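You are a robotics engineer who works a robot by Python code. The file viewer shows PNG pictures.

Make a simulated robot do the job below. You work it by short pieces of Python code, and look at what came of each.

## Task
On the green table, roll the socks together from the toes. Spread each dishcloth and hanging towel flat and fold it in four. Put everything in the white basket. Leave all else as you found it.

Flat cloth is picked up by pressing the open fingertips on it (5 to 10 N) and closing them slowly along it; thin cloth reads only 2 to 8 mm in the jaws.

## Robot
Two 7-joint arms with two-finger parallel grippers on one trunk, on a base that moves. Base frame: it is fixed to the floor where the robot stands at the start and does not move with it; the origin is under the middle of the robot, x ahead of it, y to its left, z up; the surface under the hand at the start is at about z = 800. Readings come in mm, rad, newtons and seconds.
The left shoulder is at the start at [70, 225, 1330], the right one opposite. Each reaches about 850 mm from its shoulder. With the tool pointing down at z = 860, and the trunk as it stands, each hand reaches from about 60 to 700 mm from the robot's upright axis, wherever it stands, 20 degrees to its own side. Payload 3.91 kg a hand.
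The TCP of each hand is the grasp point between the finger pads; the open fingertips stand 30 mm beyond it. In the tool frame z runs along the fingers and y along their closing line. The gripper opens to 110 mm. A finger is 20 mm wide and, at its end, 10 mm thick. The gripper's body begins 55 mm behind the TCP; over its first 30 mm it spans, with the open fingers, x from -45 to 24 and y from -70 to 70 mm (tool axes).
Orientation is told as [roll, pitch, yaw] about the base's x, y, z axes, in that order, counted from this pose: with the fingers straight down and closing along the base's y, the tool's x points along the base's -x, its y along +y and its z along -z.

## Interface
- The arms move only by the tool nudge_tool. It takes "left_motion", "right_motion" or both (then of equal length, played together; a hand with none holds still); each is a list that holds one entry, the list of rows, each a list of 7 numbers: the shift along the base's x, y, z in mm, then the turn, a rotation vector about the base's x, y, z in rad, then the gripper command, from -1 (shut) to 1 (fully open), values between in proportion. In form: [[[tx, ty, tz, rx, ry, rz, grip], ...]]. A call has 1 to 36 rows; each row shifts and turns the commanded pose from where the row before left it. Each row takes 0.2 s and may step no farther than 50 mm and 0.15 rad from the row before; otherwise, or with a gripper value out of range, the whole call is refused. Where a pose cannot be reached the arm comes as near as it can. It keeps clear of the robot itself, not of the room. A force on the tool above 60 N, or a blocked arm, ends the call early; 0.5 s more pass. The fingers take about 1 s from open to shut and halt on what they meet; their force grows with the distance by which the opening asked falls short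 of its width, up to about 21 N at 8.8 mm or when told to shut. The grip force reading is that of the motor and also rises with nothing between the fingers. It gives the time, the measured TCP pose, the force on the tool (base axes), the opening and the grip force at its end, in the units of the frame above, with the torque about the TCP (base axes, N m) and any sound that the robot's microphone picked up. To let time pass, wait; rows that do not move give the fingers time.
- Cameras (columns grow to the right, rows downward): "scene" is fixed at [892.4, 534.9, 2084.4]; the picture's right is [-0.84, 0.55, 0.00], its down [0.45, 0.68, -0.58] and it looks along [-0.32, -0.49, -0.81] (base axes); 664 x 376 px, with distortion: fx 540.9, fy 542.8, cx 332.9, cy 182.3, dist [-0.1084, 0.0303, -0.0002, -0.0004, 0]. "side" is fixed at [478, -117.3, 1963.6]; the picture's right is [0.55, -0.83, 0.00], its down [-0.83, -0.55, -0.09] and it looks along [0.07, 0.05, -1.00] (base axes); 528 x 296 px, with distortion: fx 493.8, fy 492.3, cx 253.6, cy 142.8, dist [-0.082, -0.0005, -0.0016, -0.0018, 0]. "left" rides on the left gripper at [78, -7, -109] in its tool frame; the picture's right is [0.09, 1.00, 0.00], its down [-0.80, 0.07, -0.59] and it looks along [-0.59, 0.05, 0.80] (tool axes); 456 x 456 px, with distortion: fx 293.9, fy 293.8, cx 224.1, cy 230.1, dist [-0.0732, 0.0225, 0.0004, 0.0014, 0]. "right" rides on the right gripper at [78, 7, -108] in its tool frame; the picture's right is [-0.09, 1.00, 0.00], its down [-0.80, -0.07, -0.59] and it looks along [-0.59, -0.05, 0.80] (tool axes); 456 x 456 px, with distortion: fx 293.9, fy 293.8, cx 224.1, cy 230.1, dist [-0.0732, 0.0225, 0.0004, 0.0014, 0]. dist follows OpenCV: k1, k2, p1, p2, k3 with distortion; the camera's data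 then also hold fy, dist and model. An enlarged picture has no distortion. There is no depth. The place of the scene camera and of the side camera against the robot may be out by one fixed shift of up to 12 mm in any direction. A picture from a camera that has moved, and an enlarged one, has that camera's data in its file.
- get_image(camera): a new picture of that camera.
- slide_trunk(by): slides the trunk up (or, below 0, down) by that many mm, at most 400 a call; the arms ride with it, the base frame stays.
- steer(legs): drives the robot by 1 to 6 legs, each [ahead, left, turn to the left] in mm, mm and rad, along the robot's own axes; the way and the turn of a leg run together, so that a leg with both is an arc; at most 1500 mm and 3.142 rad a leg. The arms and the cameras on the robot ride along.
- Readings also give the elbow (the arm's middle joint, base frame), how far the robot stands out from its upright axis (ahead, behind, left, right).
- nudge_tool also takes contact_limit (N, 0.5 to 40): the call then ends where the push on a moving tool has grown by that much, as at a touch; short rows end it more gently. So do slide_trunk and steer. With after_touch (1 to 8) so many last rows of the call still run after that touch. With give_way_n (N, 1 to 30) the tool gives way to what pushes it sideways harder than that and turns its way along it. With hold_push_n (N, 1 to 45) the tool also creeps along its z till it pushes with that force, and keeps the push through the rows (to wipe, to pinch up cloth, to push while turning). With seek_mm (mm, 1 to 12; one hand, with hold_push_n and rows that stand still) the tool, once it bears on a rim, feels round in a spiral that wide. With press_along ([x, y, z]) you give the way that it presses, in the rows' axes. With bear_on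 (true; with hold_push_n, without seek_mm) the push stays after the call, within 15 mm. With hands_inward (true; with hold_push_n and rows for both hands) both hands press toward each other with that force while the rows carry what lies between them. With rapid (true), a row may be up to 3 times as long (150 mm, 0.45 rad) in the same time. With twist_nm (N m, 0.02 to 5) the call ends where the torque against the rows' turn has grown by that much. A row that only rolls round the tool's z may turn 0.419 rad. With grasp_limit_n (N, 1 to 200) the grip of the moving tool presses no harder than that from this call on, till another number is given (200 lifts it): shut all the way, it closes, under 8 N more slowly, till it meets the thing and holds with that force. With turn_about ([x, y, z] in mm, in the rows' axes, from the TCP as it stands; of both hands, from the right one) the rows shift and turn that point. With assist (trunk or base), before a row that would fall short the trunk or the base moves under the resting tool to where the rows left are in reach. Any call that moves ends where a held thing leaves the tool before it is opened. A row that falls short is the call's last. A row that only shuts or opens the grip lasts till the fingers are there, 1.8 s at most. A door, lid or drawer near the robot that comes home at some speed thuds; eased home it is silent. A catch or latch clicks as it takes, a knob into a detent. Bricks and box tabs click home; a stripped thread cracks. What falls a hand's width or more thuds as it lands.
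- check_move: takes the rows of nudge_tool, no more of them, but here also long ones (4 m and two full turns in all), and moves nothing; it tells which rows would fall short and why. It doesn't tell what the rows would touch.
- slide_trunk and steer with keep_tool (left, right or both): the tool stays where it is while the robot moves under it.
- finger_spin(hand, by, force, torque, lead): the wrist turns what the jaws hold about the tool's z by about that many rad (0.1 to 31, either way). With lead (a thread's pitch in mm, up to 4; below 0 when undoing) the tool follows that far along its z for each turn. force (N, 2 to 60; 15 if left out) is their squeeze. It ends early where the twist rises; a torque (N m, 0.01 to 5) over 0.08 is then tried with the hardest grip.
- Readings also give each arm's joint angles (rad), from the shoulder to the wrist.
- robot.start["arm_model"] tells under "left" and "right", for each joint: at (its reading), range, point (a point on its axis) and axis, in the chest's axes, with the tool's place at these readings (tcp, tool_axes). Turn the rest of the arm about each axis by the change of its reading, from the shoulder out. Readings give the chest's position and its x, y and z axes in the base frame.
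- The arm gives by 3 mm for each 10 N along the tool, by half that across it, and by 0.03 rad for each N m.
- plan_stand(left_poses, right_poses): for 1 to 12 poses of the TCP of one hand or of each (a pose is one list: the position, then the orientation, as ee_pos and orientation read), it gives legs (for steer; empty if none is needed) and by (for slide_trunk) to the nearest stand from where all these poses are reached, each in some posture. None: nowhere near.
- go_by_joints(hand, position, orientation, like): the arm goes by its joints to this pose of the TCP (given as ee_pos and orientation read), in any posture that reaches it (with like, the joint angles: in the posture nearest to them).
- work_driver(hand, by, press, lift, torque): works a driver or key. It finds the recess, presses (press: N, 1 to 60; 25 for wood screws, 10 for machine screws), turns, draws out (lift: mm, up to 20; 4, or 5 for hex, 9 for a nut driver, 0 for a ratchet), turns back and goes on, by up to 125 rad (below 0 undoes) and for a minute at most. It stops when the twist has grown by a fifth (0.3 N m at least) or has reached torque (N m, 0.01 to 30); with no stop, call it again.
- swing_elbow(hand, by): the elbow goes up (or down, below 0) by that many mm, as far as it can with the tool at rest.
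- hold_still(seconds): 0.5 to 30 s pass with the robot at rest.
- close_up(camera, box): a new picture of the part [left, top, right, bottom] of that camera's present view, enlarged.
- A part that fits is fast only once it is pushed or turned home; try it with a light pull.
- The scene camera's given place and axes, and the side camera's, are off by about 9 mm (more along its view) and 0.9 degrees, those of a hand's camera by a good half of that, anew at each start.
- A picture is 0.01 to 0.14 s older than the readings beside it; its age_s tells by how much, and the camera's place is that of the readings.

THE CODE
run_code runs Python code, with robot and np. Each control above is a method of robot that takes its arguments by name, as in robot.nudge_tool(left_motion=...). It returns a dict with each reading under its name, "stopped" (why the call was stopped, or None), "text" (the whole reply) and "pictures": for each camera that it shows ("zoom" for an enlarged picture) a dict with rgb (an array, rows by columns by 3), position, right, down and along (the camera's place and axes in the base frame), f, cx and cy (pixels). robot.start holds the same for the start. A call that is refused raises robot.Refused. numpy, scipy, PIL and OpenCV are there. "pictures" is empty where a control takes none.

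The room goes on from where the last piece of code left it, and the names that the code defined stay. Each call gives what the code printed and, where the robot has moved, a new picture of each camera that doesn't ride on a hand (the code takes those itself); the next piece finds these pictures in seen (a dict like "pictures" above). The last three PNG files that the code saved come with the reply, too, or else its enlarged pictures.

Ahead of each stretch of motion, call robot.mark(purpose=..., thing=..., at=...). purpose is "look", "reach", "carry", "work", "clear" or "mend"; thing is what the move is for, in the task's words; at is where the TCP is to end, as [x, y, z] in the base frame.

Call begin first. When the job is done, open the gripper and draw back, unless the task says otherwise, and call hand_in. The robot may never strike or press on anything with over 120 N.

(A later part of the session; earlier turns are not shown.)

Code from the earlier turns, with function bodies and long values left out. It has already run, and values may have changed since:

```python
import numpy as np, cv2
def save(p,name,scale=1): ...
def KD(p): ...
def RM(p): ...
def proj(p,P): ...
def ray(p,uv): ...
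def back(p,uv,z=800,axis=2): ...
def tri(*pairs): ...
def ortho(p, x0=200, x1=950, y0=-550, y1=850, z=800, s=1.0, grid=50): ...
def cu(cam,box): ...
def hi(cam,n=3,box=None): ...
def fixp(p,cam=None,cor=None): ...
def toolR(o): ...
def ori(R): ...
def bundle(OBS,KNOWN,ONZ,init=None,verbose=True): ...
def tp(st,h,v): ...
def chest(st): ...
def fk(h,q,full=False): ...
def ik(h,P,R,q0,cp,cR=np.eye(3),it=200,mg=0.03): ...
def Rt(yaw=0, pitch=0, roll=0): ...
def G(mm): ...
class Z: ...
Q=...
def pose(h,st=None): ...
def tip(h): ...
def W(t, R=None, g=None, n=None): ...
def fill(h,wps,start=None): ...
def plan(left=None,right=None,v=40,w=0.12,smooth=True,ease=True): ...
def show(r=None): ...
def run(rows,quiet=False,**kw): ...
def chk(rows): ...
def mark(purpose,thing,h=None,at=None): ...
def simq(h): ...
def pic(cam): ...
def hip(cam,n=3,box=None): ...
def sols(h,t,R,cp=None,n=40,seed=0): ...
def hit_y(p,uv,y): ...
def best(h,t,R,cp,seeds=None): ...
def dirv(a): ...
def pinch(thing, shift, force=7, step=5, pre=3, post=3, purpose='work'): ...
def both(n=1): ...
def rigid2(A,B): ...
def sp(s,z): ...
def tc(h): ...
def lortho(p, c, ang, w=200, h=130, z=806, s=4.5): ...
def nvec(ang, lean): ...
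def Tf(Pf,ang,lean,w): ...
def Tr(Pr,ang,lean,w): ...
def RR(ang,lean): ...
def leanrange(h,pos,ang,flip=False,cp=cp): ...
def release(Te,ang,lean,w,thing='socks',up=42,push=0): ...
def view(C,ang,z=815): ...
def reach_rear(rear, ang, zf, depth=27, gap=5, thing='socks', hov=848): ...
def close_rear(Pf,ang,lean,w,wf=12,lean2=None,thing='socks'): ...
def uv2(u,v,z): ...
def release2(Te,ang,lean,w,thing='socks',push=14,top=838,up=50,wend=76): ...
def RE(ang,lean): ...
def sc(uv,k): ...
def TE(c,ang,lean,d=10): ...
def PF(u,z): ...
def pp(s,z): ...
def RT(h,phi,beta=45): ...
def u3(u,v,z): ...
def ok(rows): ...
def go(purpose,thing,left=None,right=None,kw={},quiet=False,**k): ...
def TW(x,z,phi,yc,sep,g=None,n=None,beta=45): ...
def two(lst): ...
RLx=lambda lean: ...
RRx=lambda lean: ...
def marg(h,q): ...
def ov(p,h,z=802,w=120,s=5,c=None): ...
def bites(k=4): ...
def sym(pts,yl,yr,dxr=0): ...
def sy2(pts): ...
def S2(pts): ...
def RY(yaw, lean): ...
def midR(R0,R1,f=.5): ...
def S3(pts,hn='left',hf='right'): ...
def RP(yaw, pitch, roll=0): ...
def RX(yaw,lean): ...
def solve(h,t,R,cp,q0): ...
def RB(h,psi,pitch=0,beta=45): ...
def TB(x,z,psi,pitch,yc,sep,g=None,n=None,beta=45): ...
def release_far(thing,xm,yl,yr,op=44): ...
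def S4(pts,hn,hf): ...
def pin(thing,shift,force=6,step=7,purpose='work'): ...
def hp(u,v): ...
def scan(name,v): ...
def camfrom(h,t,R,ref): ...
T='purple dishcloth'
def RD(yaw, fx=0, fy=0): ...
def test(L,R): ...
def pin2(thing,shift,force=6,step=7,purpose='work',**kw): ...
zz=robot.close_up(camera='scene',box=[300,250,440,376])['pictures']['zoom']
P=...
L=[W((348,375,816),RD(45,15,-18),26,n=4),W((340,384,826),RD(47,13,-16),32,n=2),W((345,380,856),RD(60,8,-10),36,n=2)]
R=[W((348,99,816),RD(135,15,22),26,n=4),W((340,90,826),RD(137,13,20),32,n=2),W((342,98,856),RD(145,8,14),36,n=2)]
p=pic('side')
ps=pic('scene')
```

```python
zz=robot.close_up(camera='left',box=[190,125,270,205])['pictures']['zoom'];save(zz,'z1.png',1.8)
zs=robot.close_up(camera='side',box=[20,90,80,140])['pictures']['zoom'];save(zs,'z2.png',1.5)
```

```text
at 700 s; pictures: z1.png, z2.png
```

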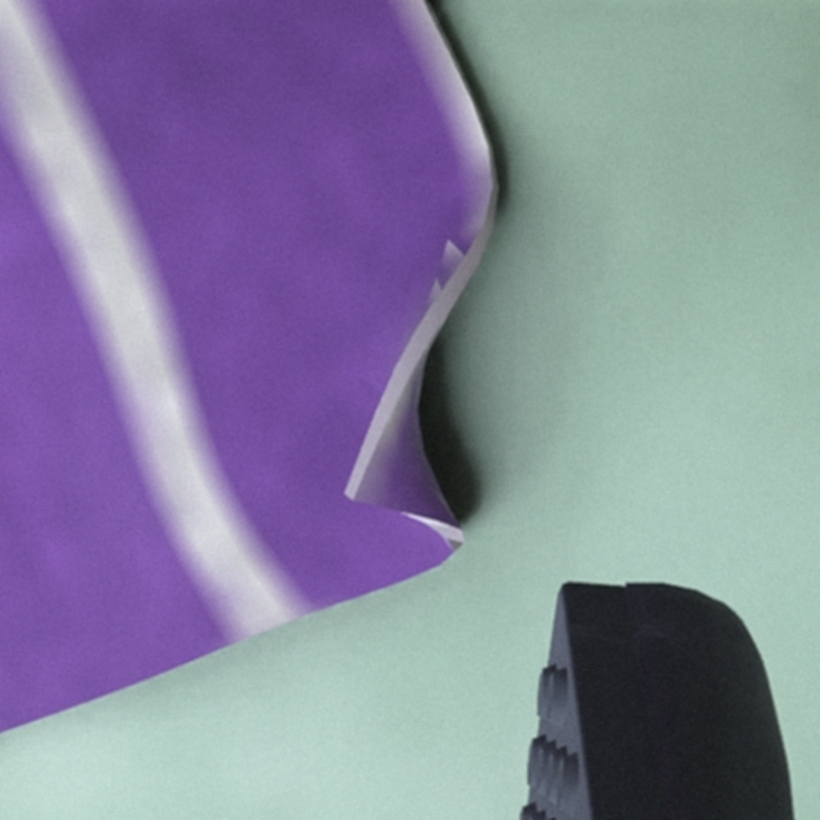

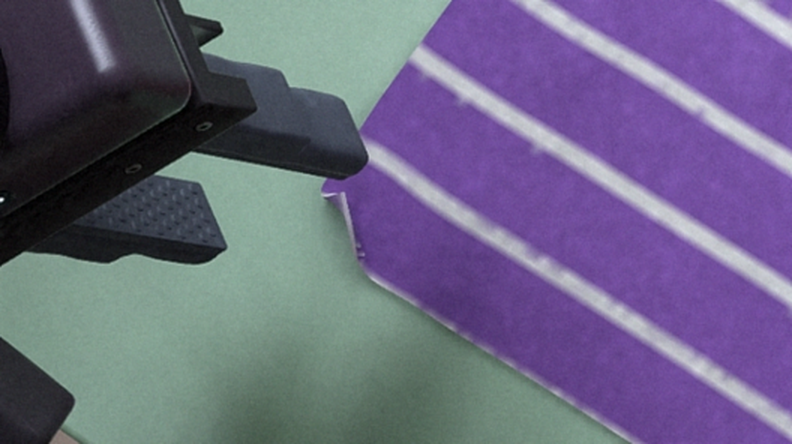

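```python
def seq(y0,ye):
    L=[W((470,330,885),RD(115),38),W((611,256,838),RY(180,0),40),W((611,256,802),RY(180,0),40)]
    R=[W((340,170,865),RD(165,3,5),38),W((341,247,838),RY(180,0),40),W((341,247,802),RY(180,0),40)]
    S=S4([(341,611,y0,965,0,0,0,None),(341,611,y0-83,922,-20,-6,0,None),(341,611,ye+22,832,-20,0,0,None),(341,611,ye,815,-18,2,0,None),(341,611,ye-10,850,-10,4,0,None)],'right','left')
    return L+S['left'],R+S['right']
for y0,ye in ((320,115),(345,140),(365,160)):
    print(y0,end=' ');r=test(*seq(y0,ye))
```

```text
320 26 rows: left hand would fall short: row 23, 24, 25 (row 23: the arm would meet the robot's body; short by 45.0 mm and 0.035 rad; no clear posture reaches the last pose from here; it does with the base 0.0 mm ahead and -100.0 to the left; it does with the tool turned by [-0.367, -0.367, 0.017] rad about the base axes; with assist the robot looks for a place from which the rows are in reach)
345 27 rows: left hand would fall short: row 24, 25, 26 (row 24: the arm would meet the robot's body; short by 11.0 mm and 0.0 rad; no clear posture reaches the last pose from here; it does with the base 0.0 mm ahead and -100.0 to the left; it does with the tool turned by [-0.192, -0.192, 0.017] rad about the base axes; with assist the robot looks for a place from which the rows are in reach)
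365 27 rows: left hand would fall short: row 25, 26 (row 25: the arm would meet the robot's body; short by 24.0 mm and 0.017 rad; no clear posture reaches the last pose from here; it does with the base 100.0 mm ahead and 0.0 to the left; it does with the tool turned by [0.0, -0.262, 0.017] rad about the base axes; with assist the robot looks for a place from which the rows are in reach)
at 700 s; pictures: scene, side
```

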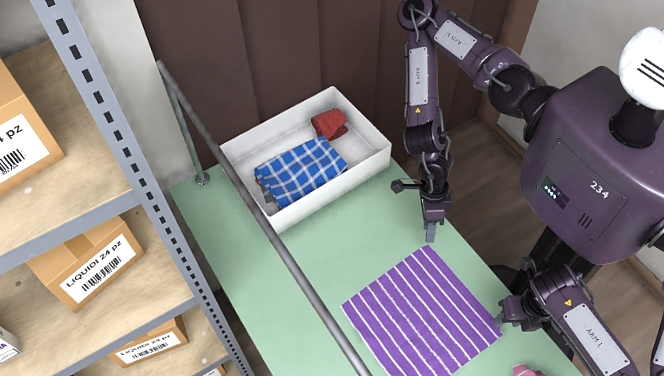

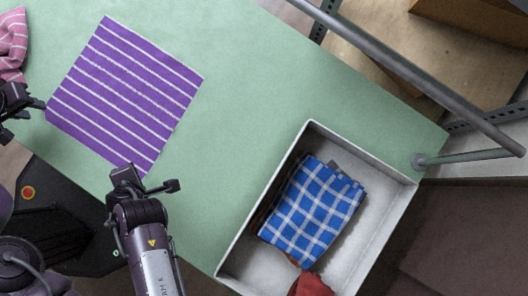

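```python
def seq(y0,ye):
    L=[W((470,330,885),RD(115),38),W((611,256,838),RY(180,0),40),W((611,256,802),RY(180,0),40)]
    R=[W((340,170,865),RD(165,3,5),38),W((341,247,838),RY(180,0),40),W((341,247,802),RY(180,0),40)]
    S=S4([(341,611,y0,960,0,8,0,None),(341,611,y0+83,917,6,20,0,None),(341,611,ye-22,830,8,20,0,None),(341,611,ye,813,8,18,0,None),(341,611,ye+10,850,4,10,0,None)],'right','left')
    return L+S['left'],R+S['right']
for y0,ye in ((175,375),):
    print(y0,end=' ');r=test(*seq(y0,ye))
def SS(pts,out=12):
    return dict(left=[W((xl,yl,z),RD(270,ln,-out),g,n) for xl,xr,yl,yr,z,ln,g,n in pts],right=[W((xr,yr,z),RD(90,ln,out),g,n) for xl,xr,yl,yr,z,ln,g,n in pts])
for out in (0,5,10):
    S=SS([(476,476,373,247,840,0,40,None),(476,476,373,247,803,0,40,None),(580,580,373,247,965,0,0,None),(380,380,373,247,815,14,0,None)],out)
    print(out,end=' ');test([W((400,400,880),RD(160),38)]+S['left'],[W((400,170,880),RD(120),38)]+S['right'])
```

```text
175 26 rows: right hand would fall short: row 19 (row 19: joint 4, 5 at its end (1 is at the shoulder); short by 19.0 mm and 0.0 rad; the last pose is in reach with the trunk moved by -350.0 mm; with assist the robot looks for a place from which the rows are in reach)
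0 36 rows: every row is in reach
5 36 rows: every row is in reach
10 36 rows: every row is in reach
at 700 s; pictures: scene, side
```

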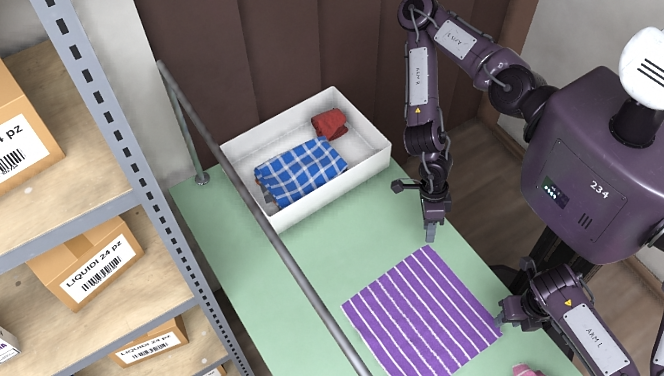

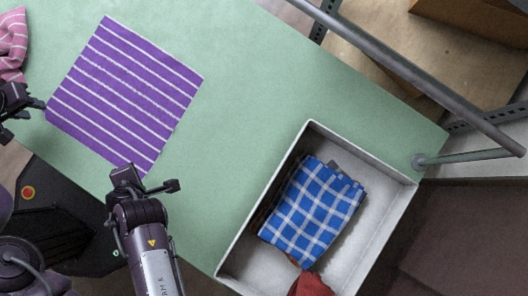

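```python
def seq(y0,ye,dx):
    L=[W((470,330,885),RD(115),38),W((611,256,838),RY(180,0),40),W((611,256,802),RY(180,0),40)]
    R=[W((340,170,865),RD(165,3,5),38),W((341,247,838),RY(180,0),40),W((341,247,802),RY(180,0),40)]
    xn=341+dx;xf=611+dx
    S=S4([(xn,xf,y0,960,0,8,0,None),(xn,xf,y0+83,917,6,20,0,None),(xn,xf,ye-22,830,8,20,0,None),(xn,xf,ye,813,8,18,0,None),(xn,xf,ye+10,850,4,10,0,None)],'right','left')
    return L+S['left'],R+S['right']
for y0,ye,dx in ((180,380,30),(185,385,20)):
    print(y0,end=' ');r=test(*seq(y0,ye,dx))
```

```text
180 26 rows: every row is in reach
185 26 rows: every row is in reach
at 700 s; pictures: scene, side
```

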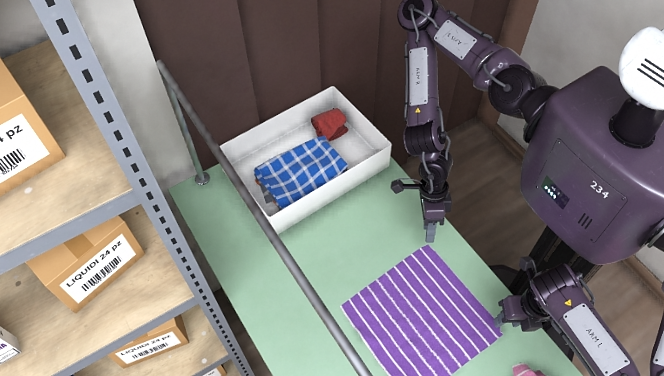

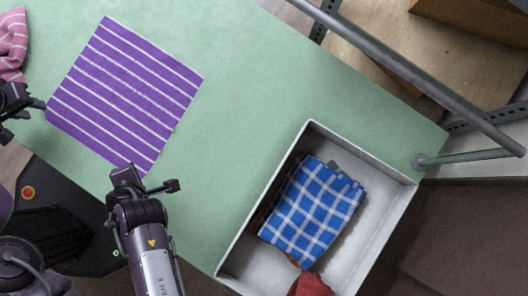

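```python
L=[W((470,330,885),RD(115),38),W((611,256,838),RY(180,0),40,n=4)]
R=[W((340,170,865),RD(165,3,5),38),W((341,247,838),RY(180,0),40,n=4)]
r=go('reach',T,left=L,right=R,quiet=True)
a,b=both(2)
save(np.hstack([ortho(a,500,700,60,440,802,2,20),ortho(b,260,460,60,440,802,2,20)]),'o.png')
save(np.hstack([ov(a,'left',802,120,5),ov(b,'right',802,120,5)]),'ov.png')
```

```text
19 rows: every row is in reach
at 704 s; pictures: scene, side, hands.png, o.png, ov.png
```

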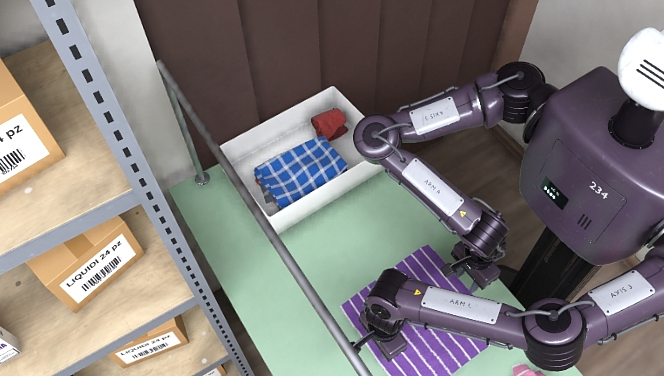

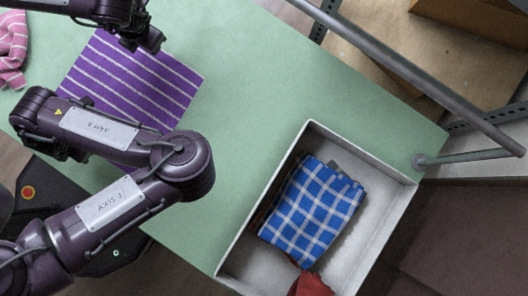

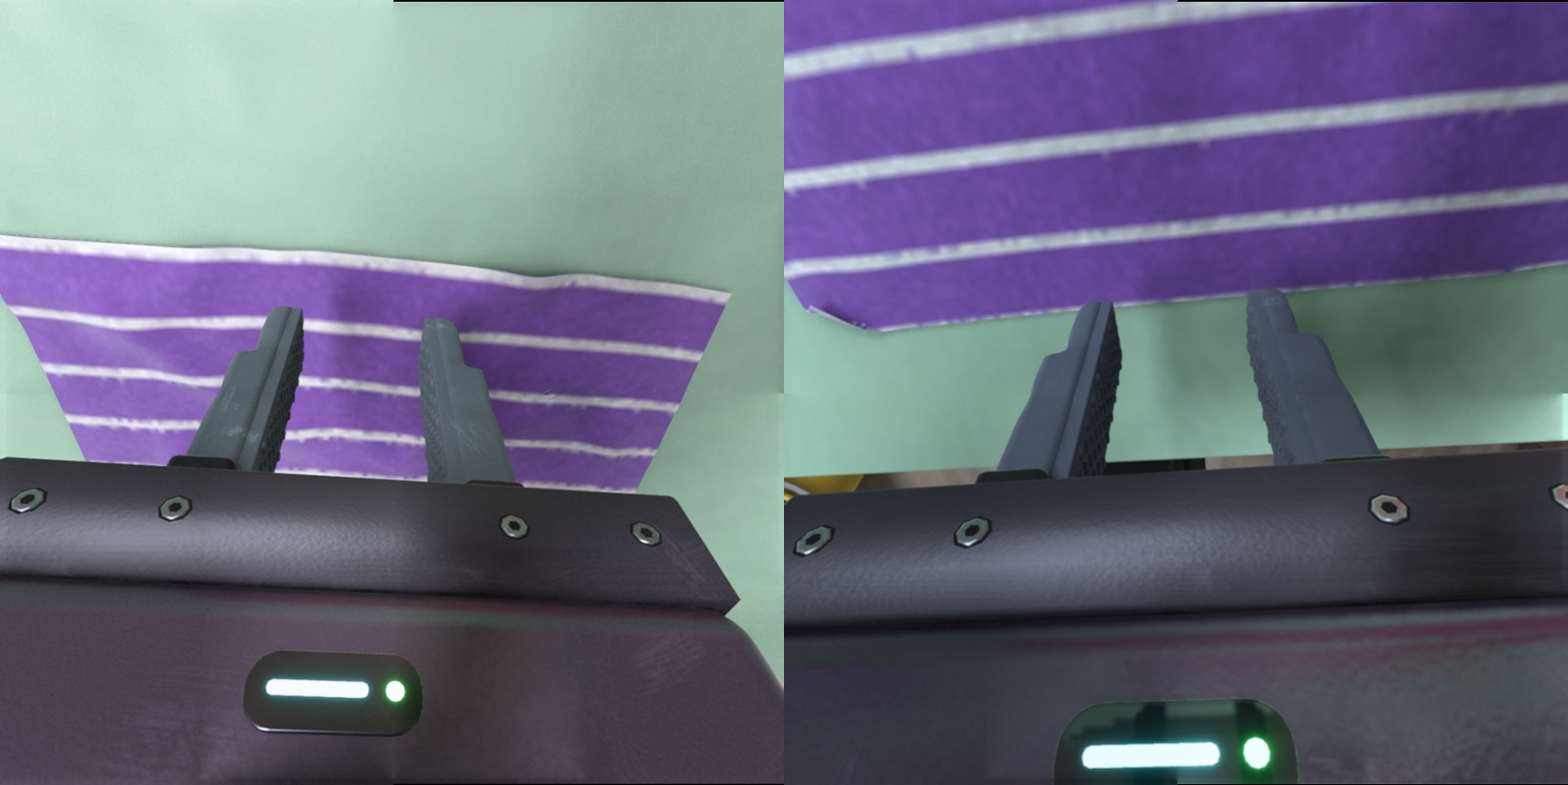

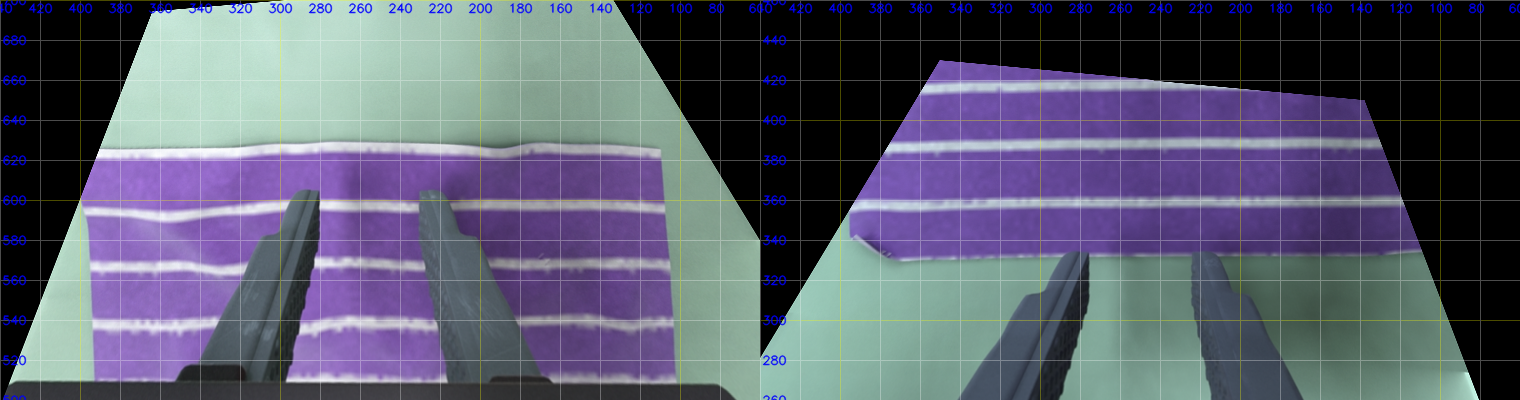

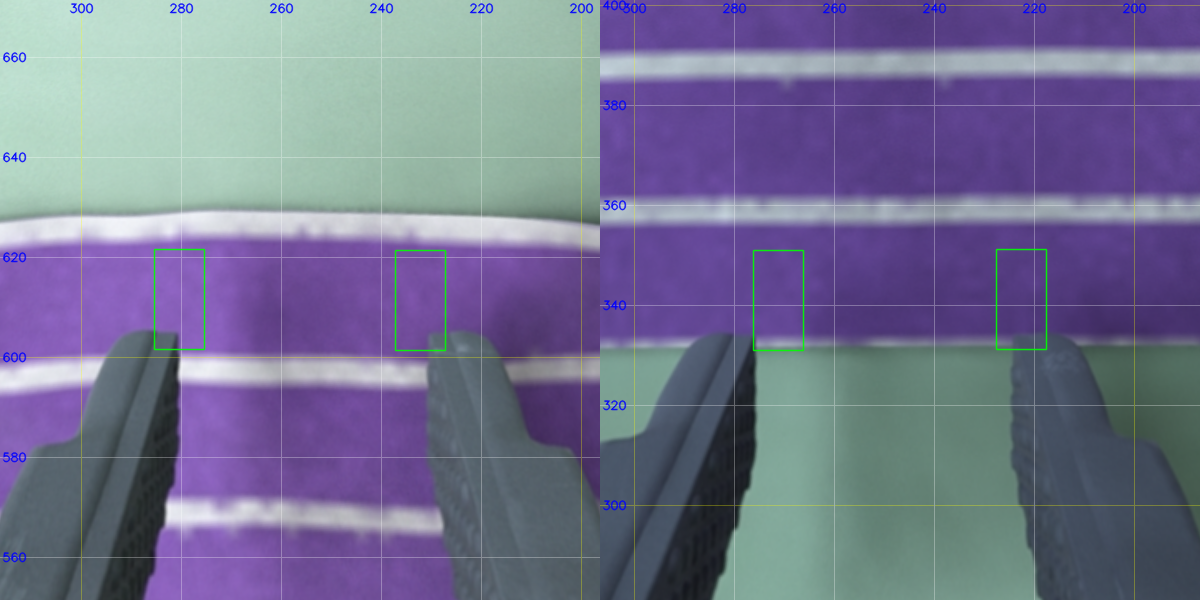

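```python
go('reach',T,left=[W((615,250,802),RY(180,0),40,n=4)],right=[W((343,242,802),RY(180,0),40,n=4)],quiet=True)
r=pin(T,{'left':(0,0,0),'right':(0,0,0)},force=6)
a,b=both(2)
```

```text
5 rows: every row is in reach
pinch [('left', array([615.3, 249.5, 801.8]), 2.4, 20.9, [1.4, 1.0, 6.0]), ('right', array([343.7, 243.4, 801.6]), 4.6, 2.8, [-0.4, 0.0, 4.5])] None
pinch [('left', array([615.5, 249.6, 803.5]), 2.4, 21.1, [2.1, 0.2, 1.0]), ('right', array([344.1, 242.7, 802.3]), 2.4, 21.0, [0.6, -0.7, 0.3])] None
at 716 s; pictures: scene, side, hands.png
```

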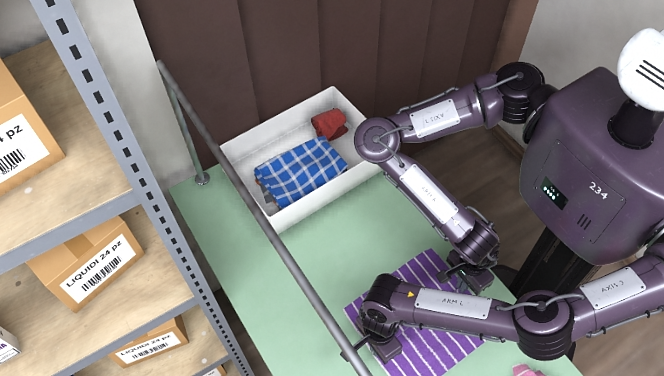

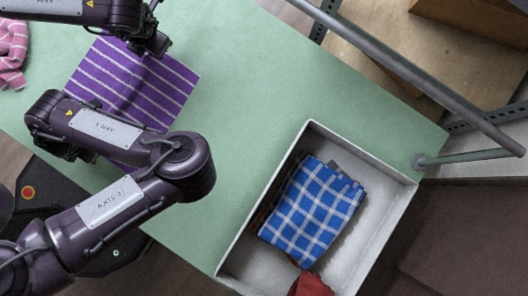

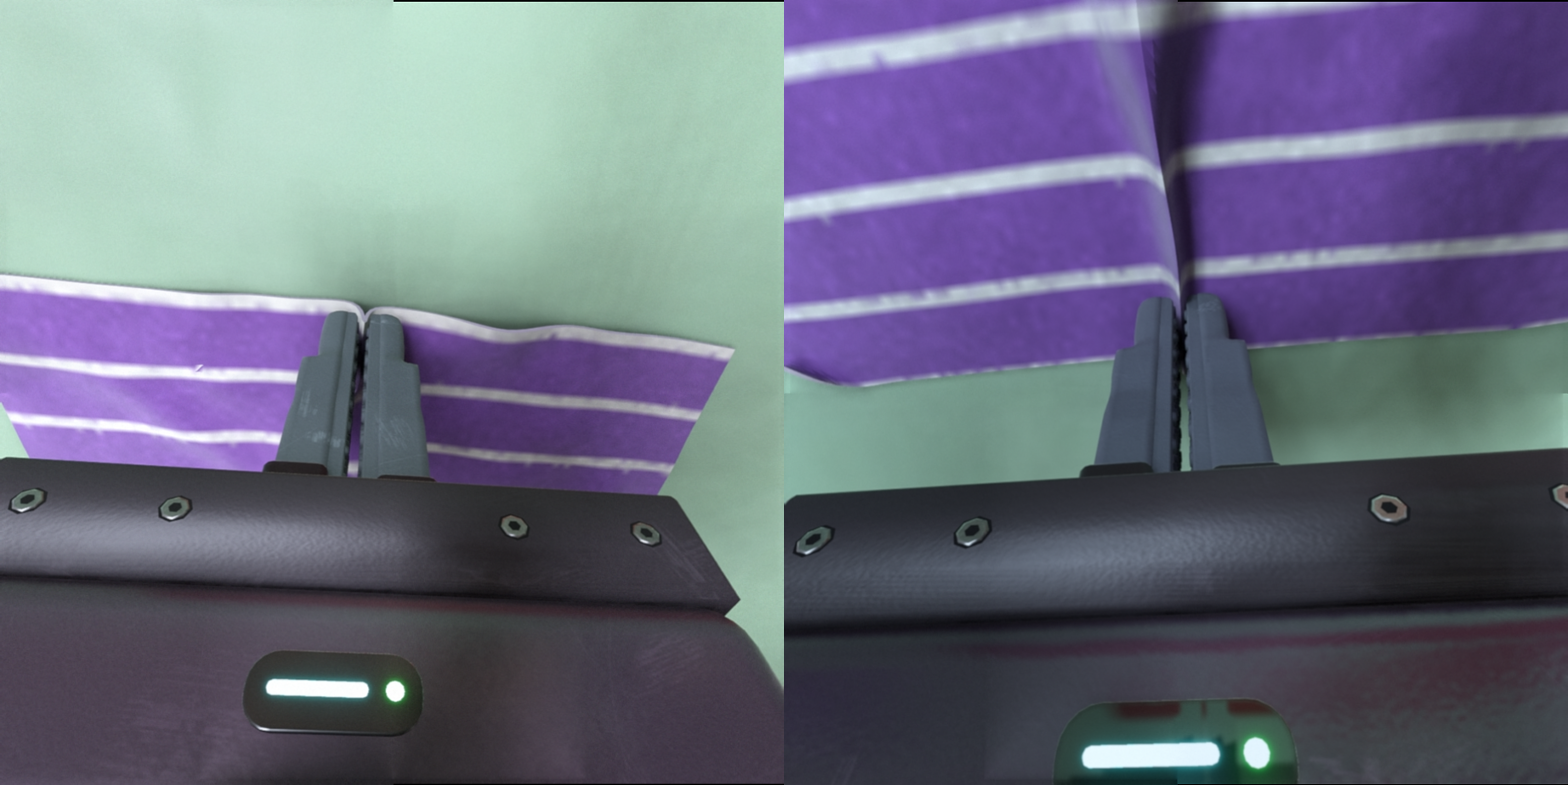

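```python
S={'right':[W((346,241,858),RY(180,0),0,3),W((358,218,920),RY(180,0),0,2),W((370,182,963),RY(180,0),0,3)],
   'left':[W((617.5,247,858),RY(180,0),0,3),W((629.5,221,920),RY(180,3),0,2),W((641.5,182,963),RY(180,6),0,3)]}
r=go('work',T,**S)
a,b=both(2)
```

```text
9 rows: every row is in reach
t 718.1 stopped: None
  L tip [641.9 182.2 962.8] rpy [6.200e+00 1.000e-01 1.798e+02] F [1.3, -0.9, 0.4] open 2.4 gf 20.5 q [ 1.7  -0.33 -1.94  0.74 -1.27  0.43 -0.45] el [444.0, 431.0, 1296.0]
  R tip [369.8 182.2 962.8] rpy [-1.000e-01 -1.000e-01  1.798e+02] F [0.6, 0.4, 0.4] open 2.4 gf 21.0 q [ 1.69  0.78 -1.73  2.52 -1.46 -0.01  0.18] el [395.0, -99.0, 1291.0]
   left joints allow a turn about the tool's z of: [1.396, -3.665] | right joints allow a turn about the tool's z of: [2.793, -3.142]
at 719 s; pictures: scene, side, hands.png
```

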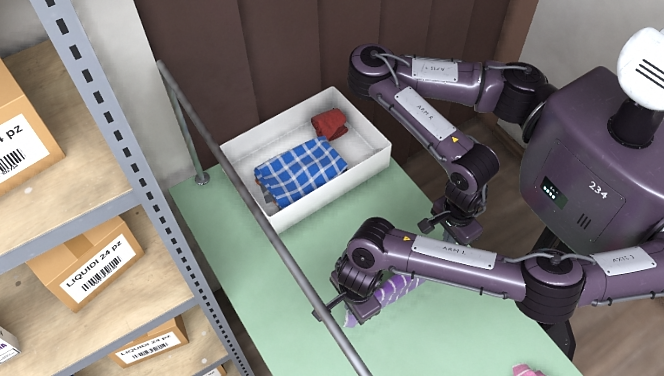

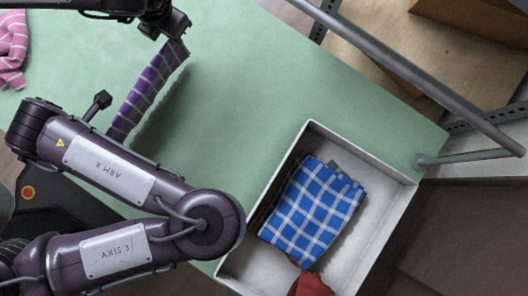

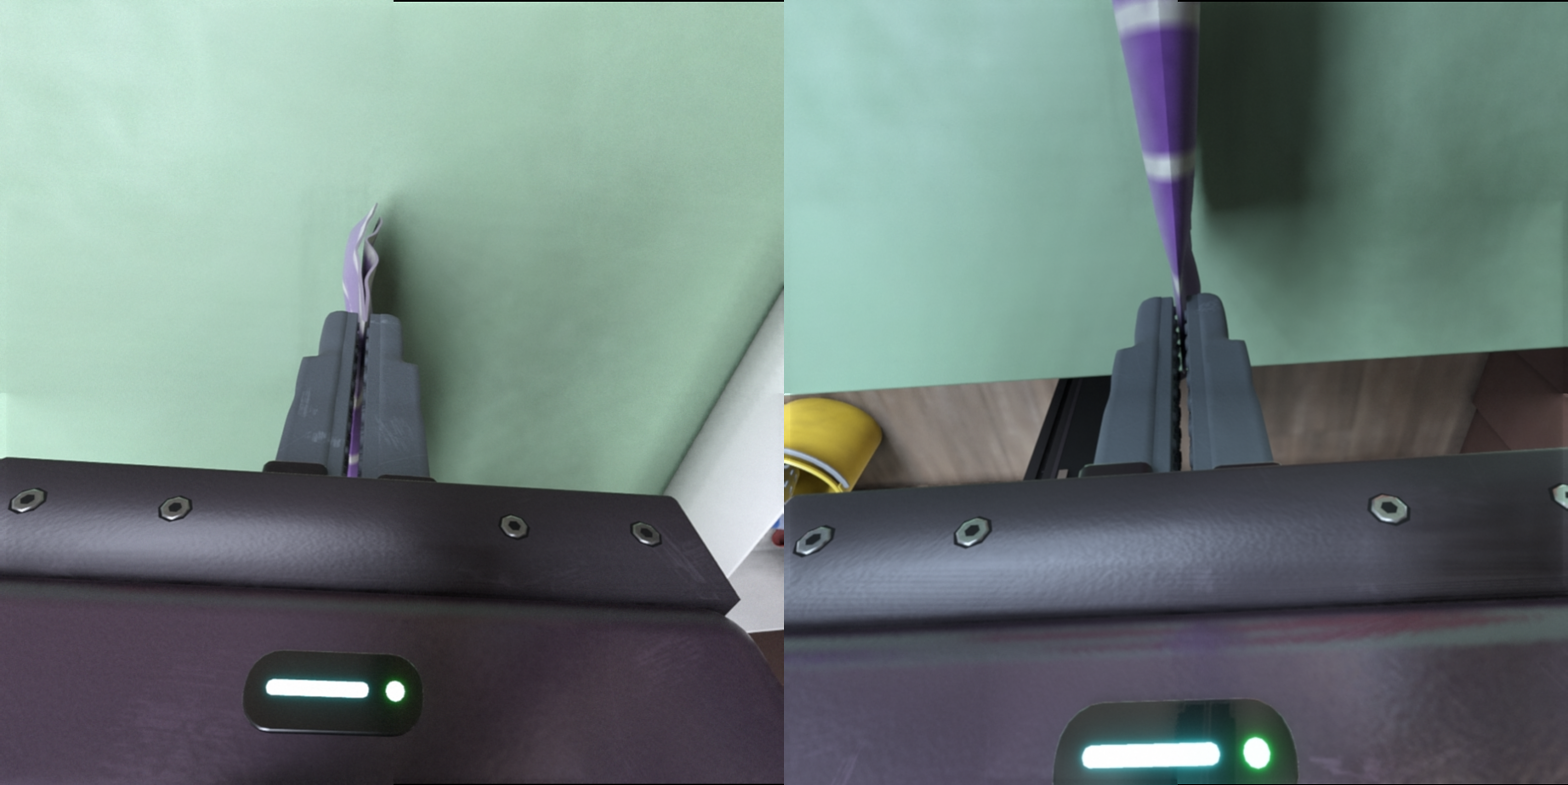

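```python
xn,xf=370,641.5
S=S4([(xn,xf,215,946,4,12,0,2),(xn,xf,265,918,7,20,0,2),(xn,xf,318,862,8,22,0,2),(xn,xf,362,828,8,20,0,2),(xn,xf,380,815,8,18,0,2),(xn,xf,389,818,8,16,26,3),(xn,xf,393,852,4,10,32,2)],'right','left')
r=go('work',T,**S,v=40,w=.14)
a,b=both(2)
p=pic('side');ps=pic('scene')
save(np.hstack([ortho(ps,300,720,100,520,803,1.7,50),ortho(p,300,720,100,520,803,1.7,50)]),'o.png')
```

```text
16 rows: every row is in reach
t 723.7 stopped: None
  L tip [641.  392.7 852.7] rpy [  10.     0.2 -180. ] F [1.4, 1.5, 1.8] open 30.5 gf 0.0 q [ 1.53  0.38 -1.94  1.32 -1.05  0.15 -0.59] el [453.0, 639.0, 1249.0]
  R tip [369.1 392.4 852.2] rpy [   4.1    0.  -179.9] F [-0.9, 0.0, -0.8] open 30.5 gf 0.0 q [ 1.62 -0.2  -2.01  1.81 -1.19 -0.04  0.42] el [457.9, 174.0, 1272.0]
   left joints allow a turn about the tool's z of: [2.793, -3.84] | right joints allow a turn about the tool's z of: [2.618, -1.745]
at 724 s; pictures: scene, side, hands.png, o.png
```

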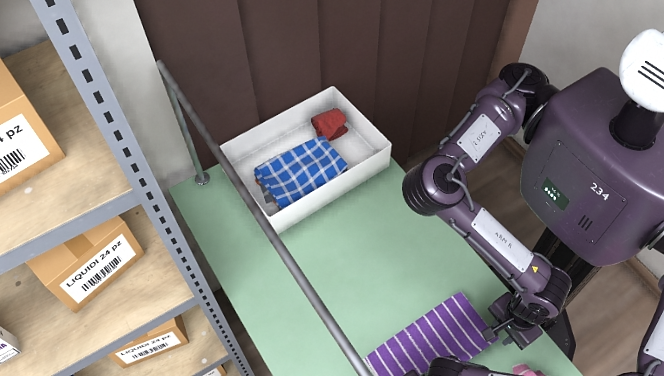

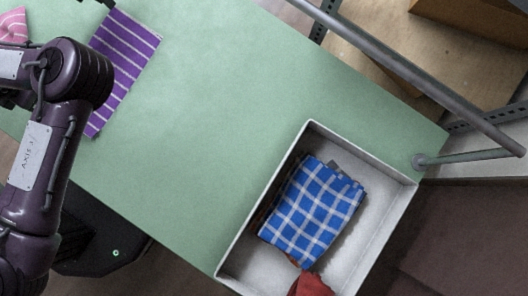

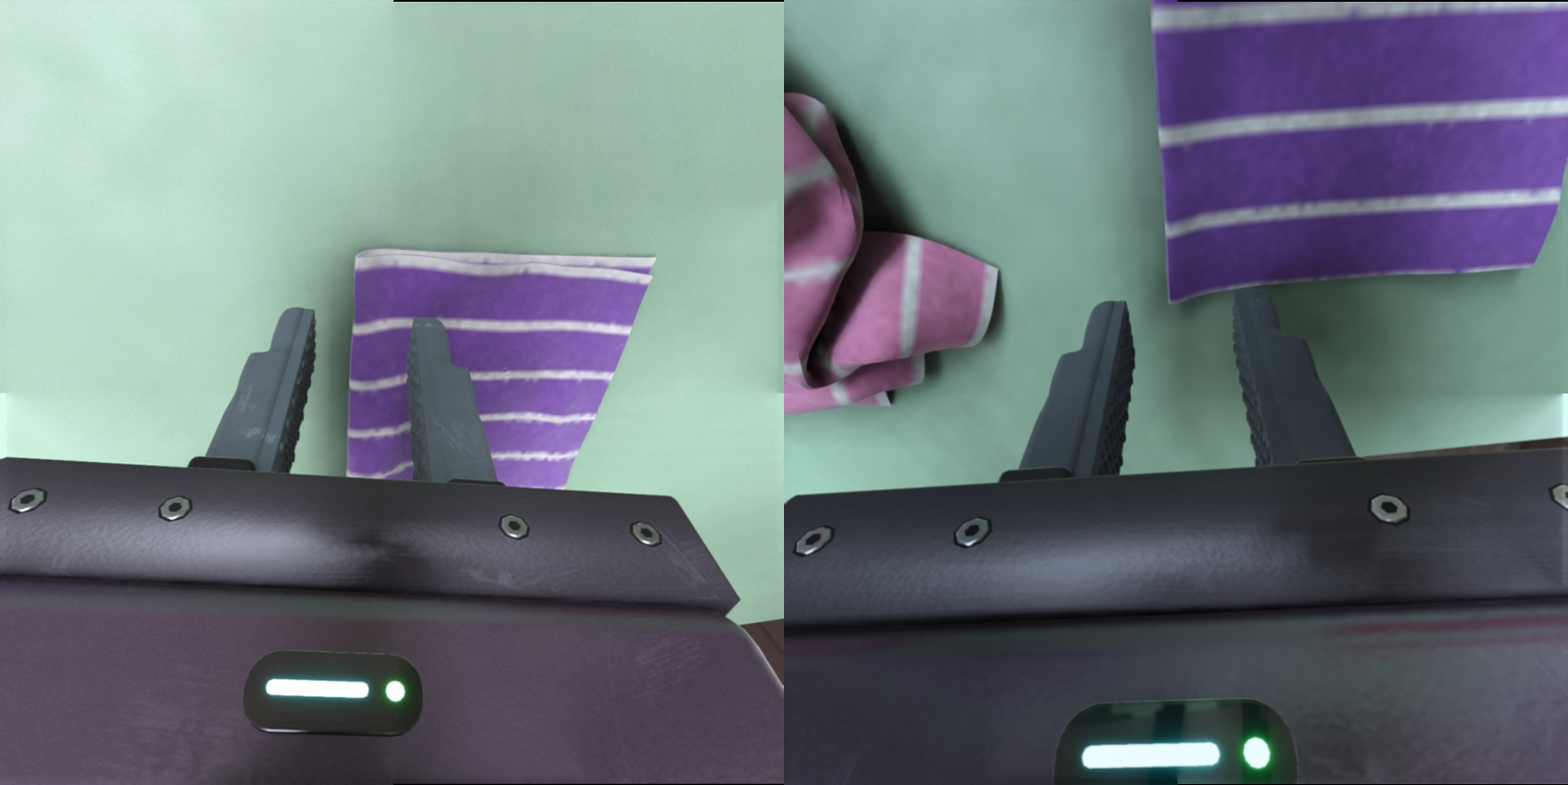

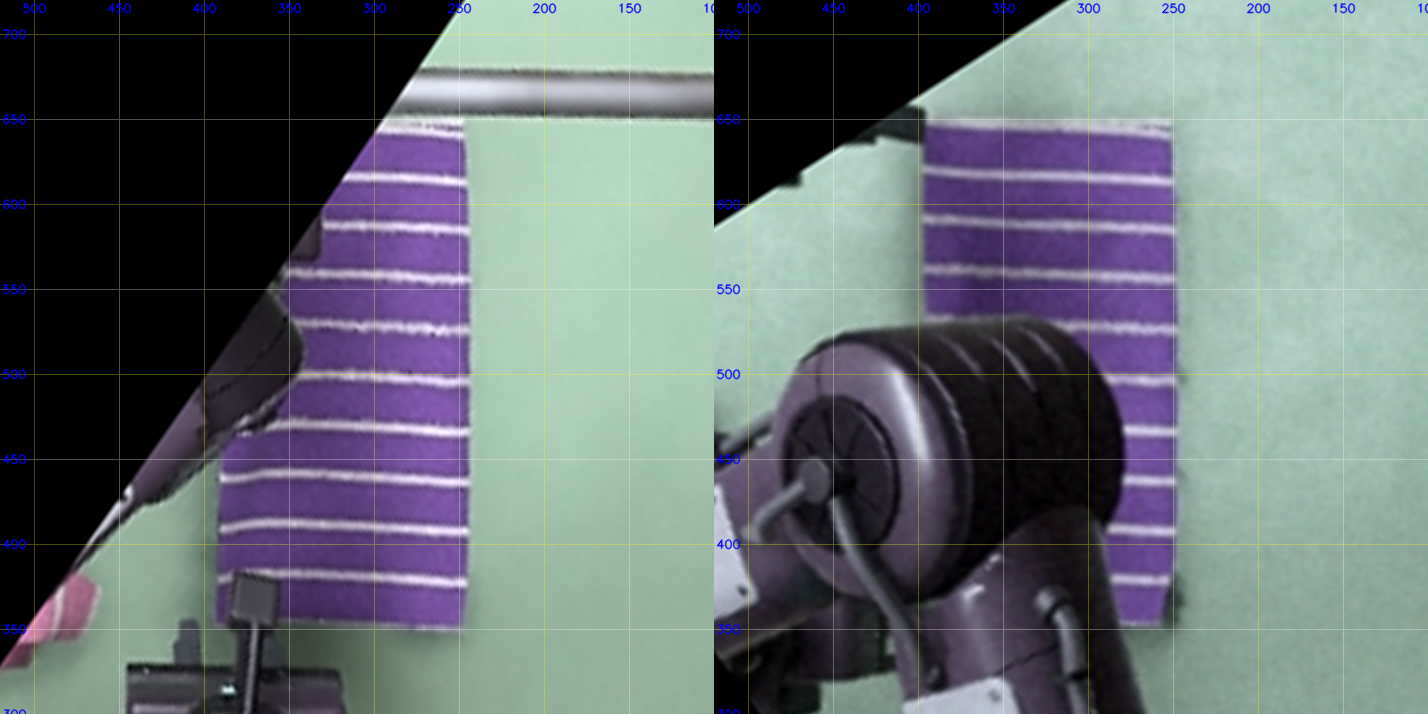

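```python
L=[W((590,410,865),RD(225,0,-8),36),W((506,384,836),RD(270,0,-4),40,n=4)]
R=[W((420,290,865),RD(135,0,4),36),W((503,258,836),RD(90,0,4),40,n=4)]
r=go('reach',T,left=L,right=R,quiet=True)
a,b=both(2)
save(np.hstack([ov(a,'left',804,120,5),ov(b,'right',804,120,5)]),'ov.png')
```

```text
15 rows: every row is in reach
at 728 s; pictures: scene, side, hands.png, ov.png
```

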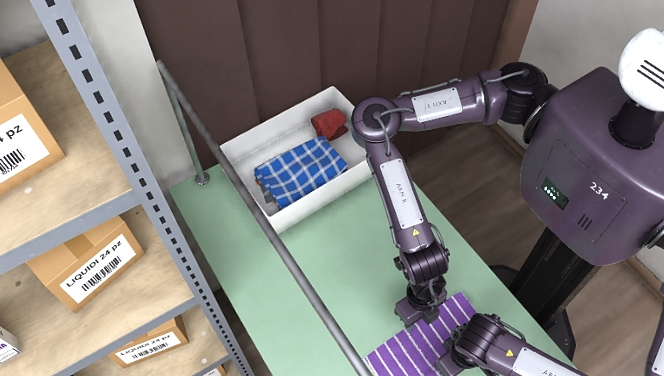

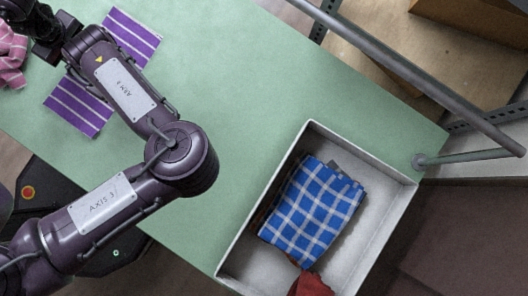

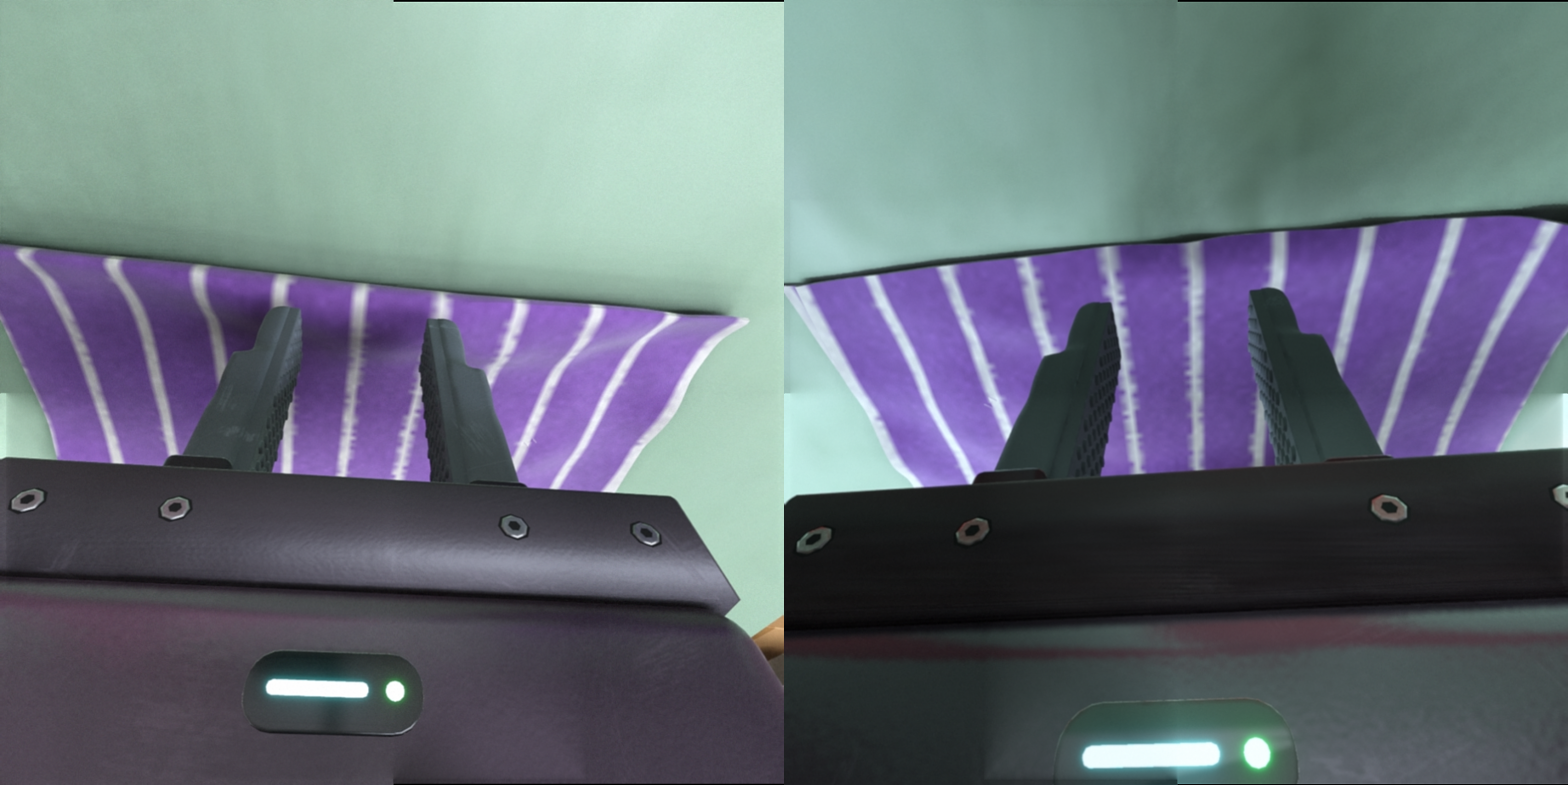

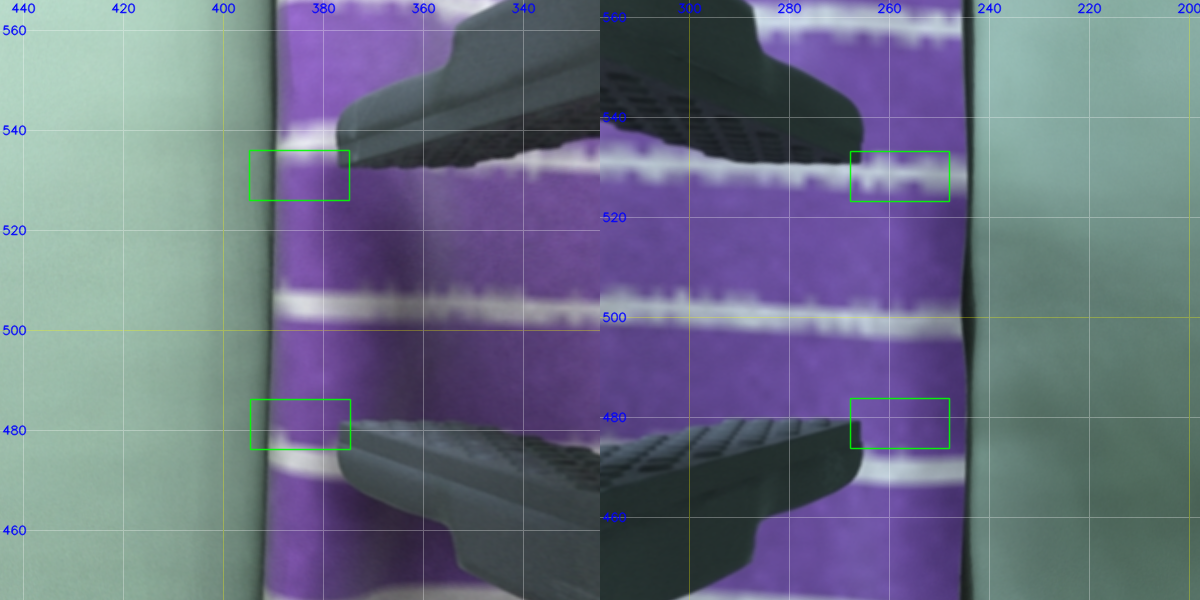

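```python
go('reach',T,left=[W((507,383,803),RD(270,0,-4),40,n=4)],right=[W((503,256,803),RD(90,0,4),40,n=4)],quiet=True)
r=pin(T,{'left':(0,0,0),'right':(0,0,0)},force=7)
a,b=both(2)
```

```text
5 rows: every row is in reach
pinch [('left', array([507. , 382.3, 802. ]), 5.1, 3.2, [2.0, -2.5, 5.9]), ('right', array([503.3, 257. , 802.5]), 6.2, 3.8, [-0.4, -1.0, 7.4])] None
pinch [('left', array([507.2, 382.9, 802.5]), 5.1, 3.2, [1.8, -2.8, 3.2]), ('right', array([503. , 256.9, 803. ]), 5.4, 2.5, [0.6, 0.7, 2.9])] None
at 739 s; pictures: scene, side, hands.png
```

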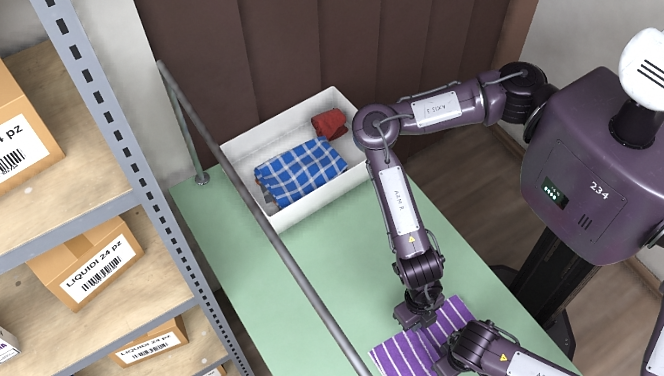

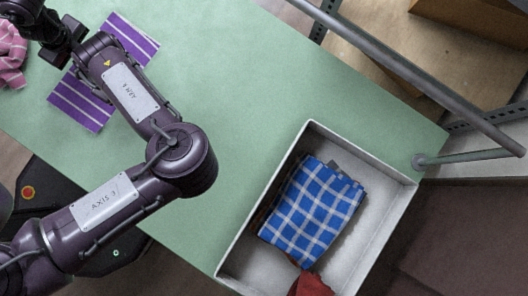

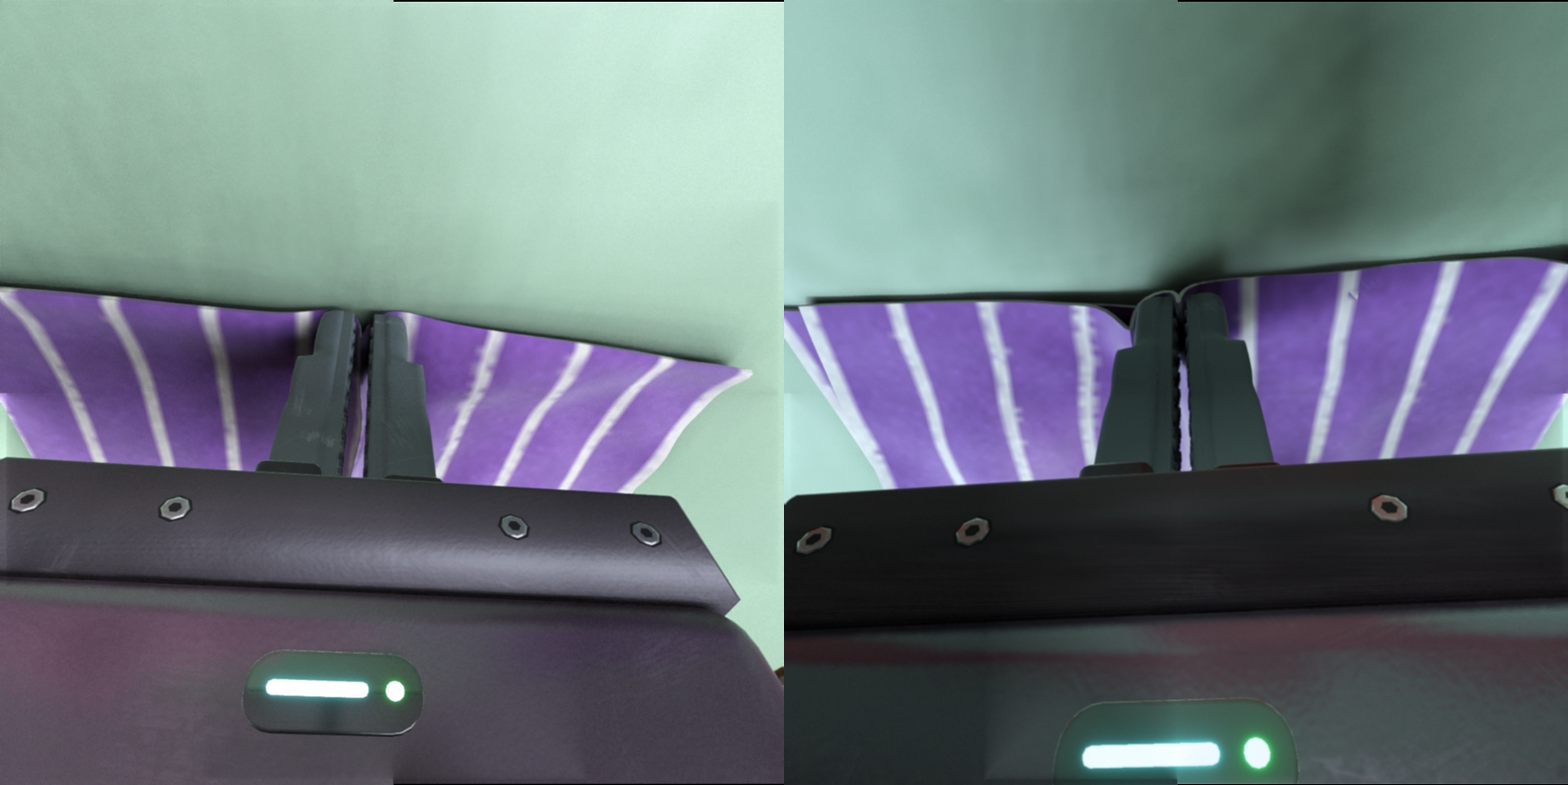

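```python
print(Q.st['text'][:300])
r=run({h:[[0,0,.3,0,0,0,-1]]*3 for h in ('left','right')},quiet=True)
print(r['t'],[(h,r[h+'_opening'],r[h+'_grasp_force'],r[h+'_ft_force']) for h in ('left','right')],r['stopped'])
a,b=both(2)
```

```text
t: 739.1
left_ee_pos: [507.3, 384.6, 836.0]
left_orientation: [0.002, -0.073, -1.571]
left_ft_force: [0.6, -0.7, 1.2]
left_moment: [0.2, 0.06, 0.15]
left_opening: 5.1
left_grasp_force: 3.4
left_joint angles: [1.269, 0.483, -1.759, 1.705, -1.203, -0.286, 1.182]
left_elbow: [429.0, 669.0, 1183.0]
righ
740.1 [('left', 5.1, 3.1, [0.0, 0.0, 1.0]), ('right', 2.7, 21.2, [-0.6, -0.8, 2.6])] None
at 740 s; pictures: scene, side, hands.png
```

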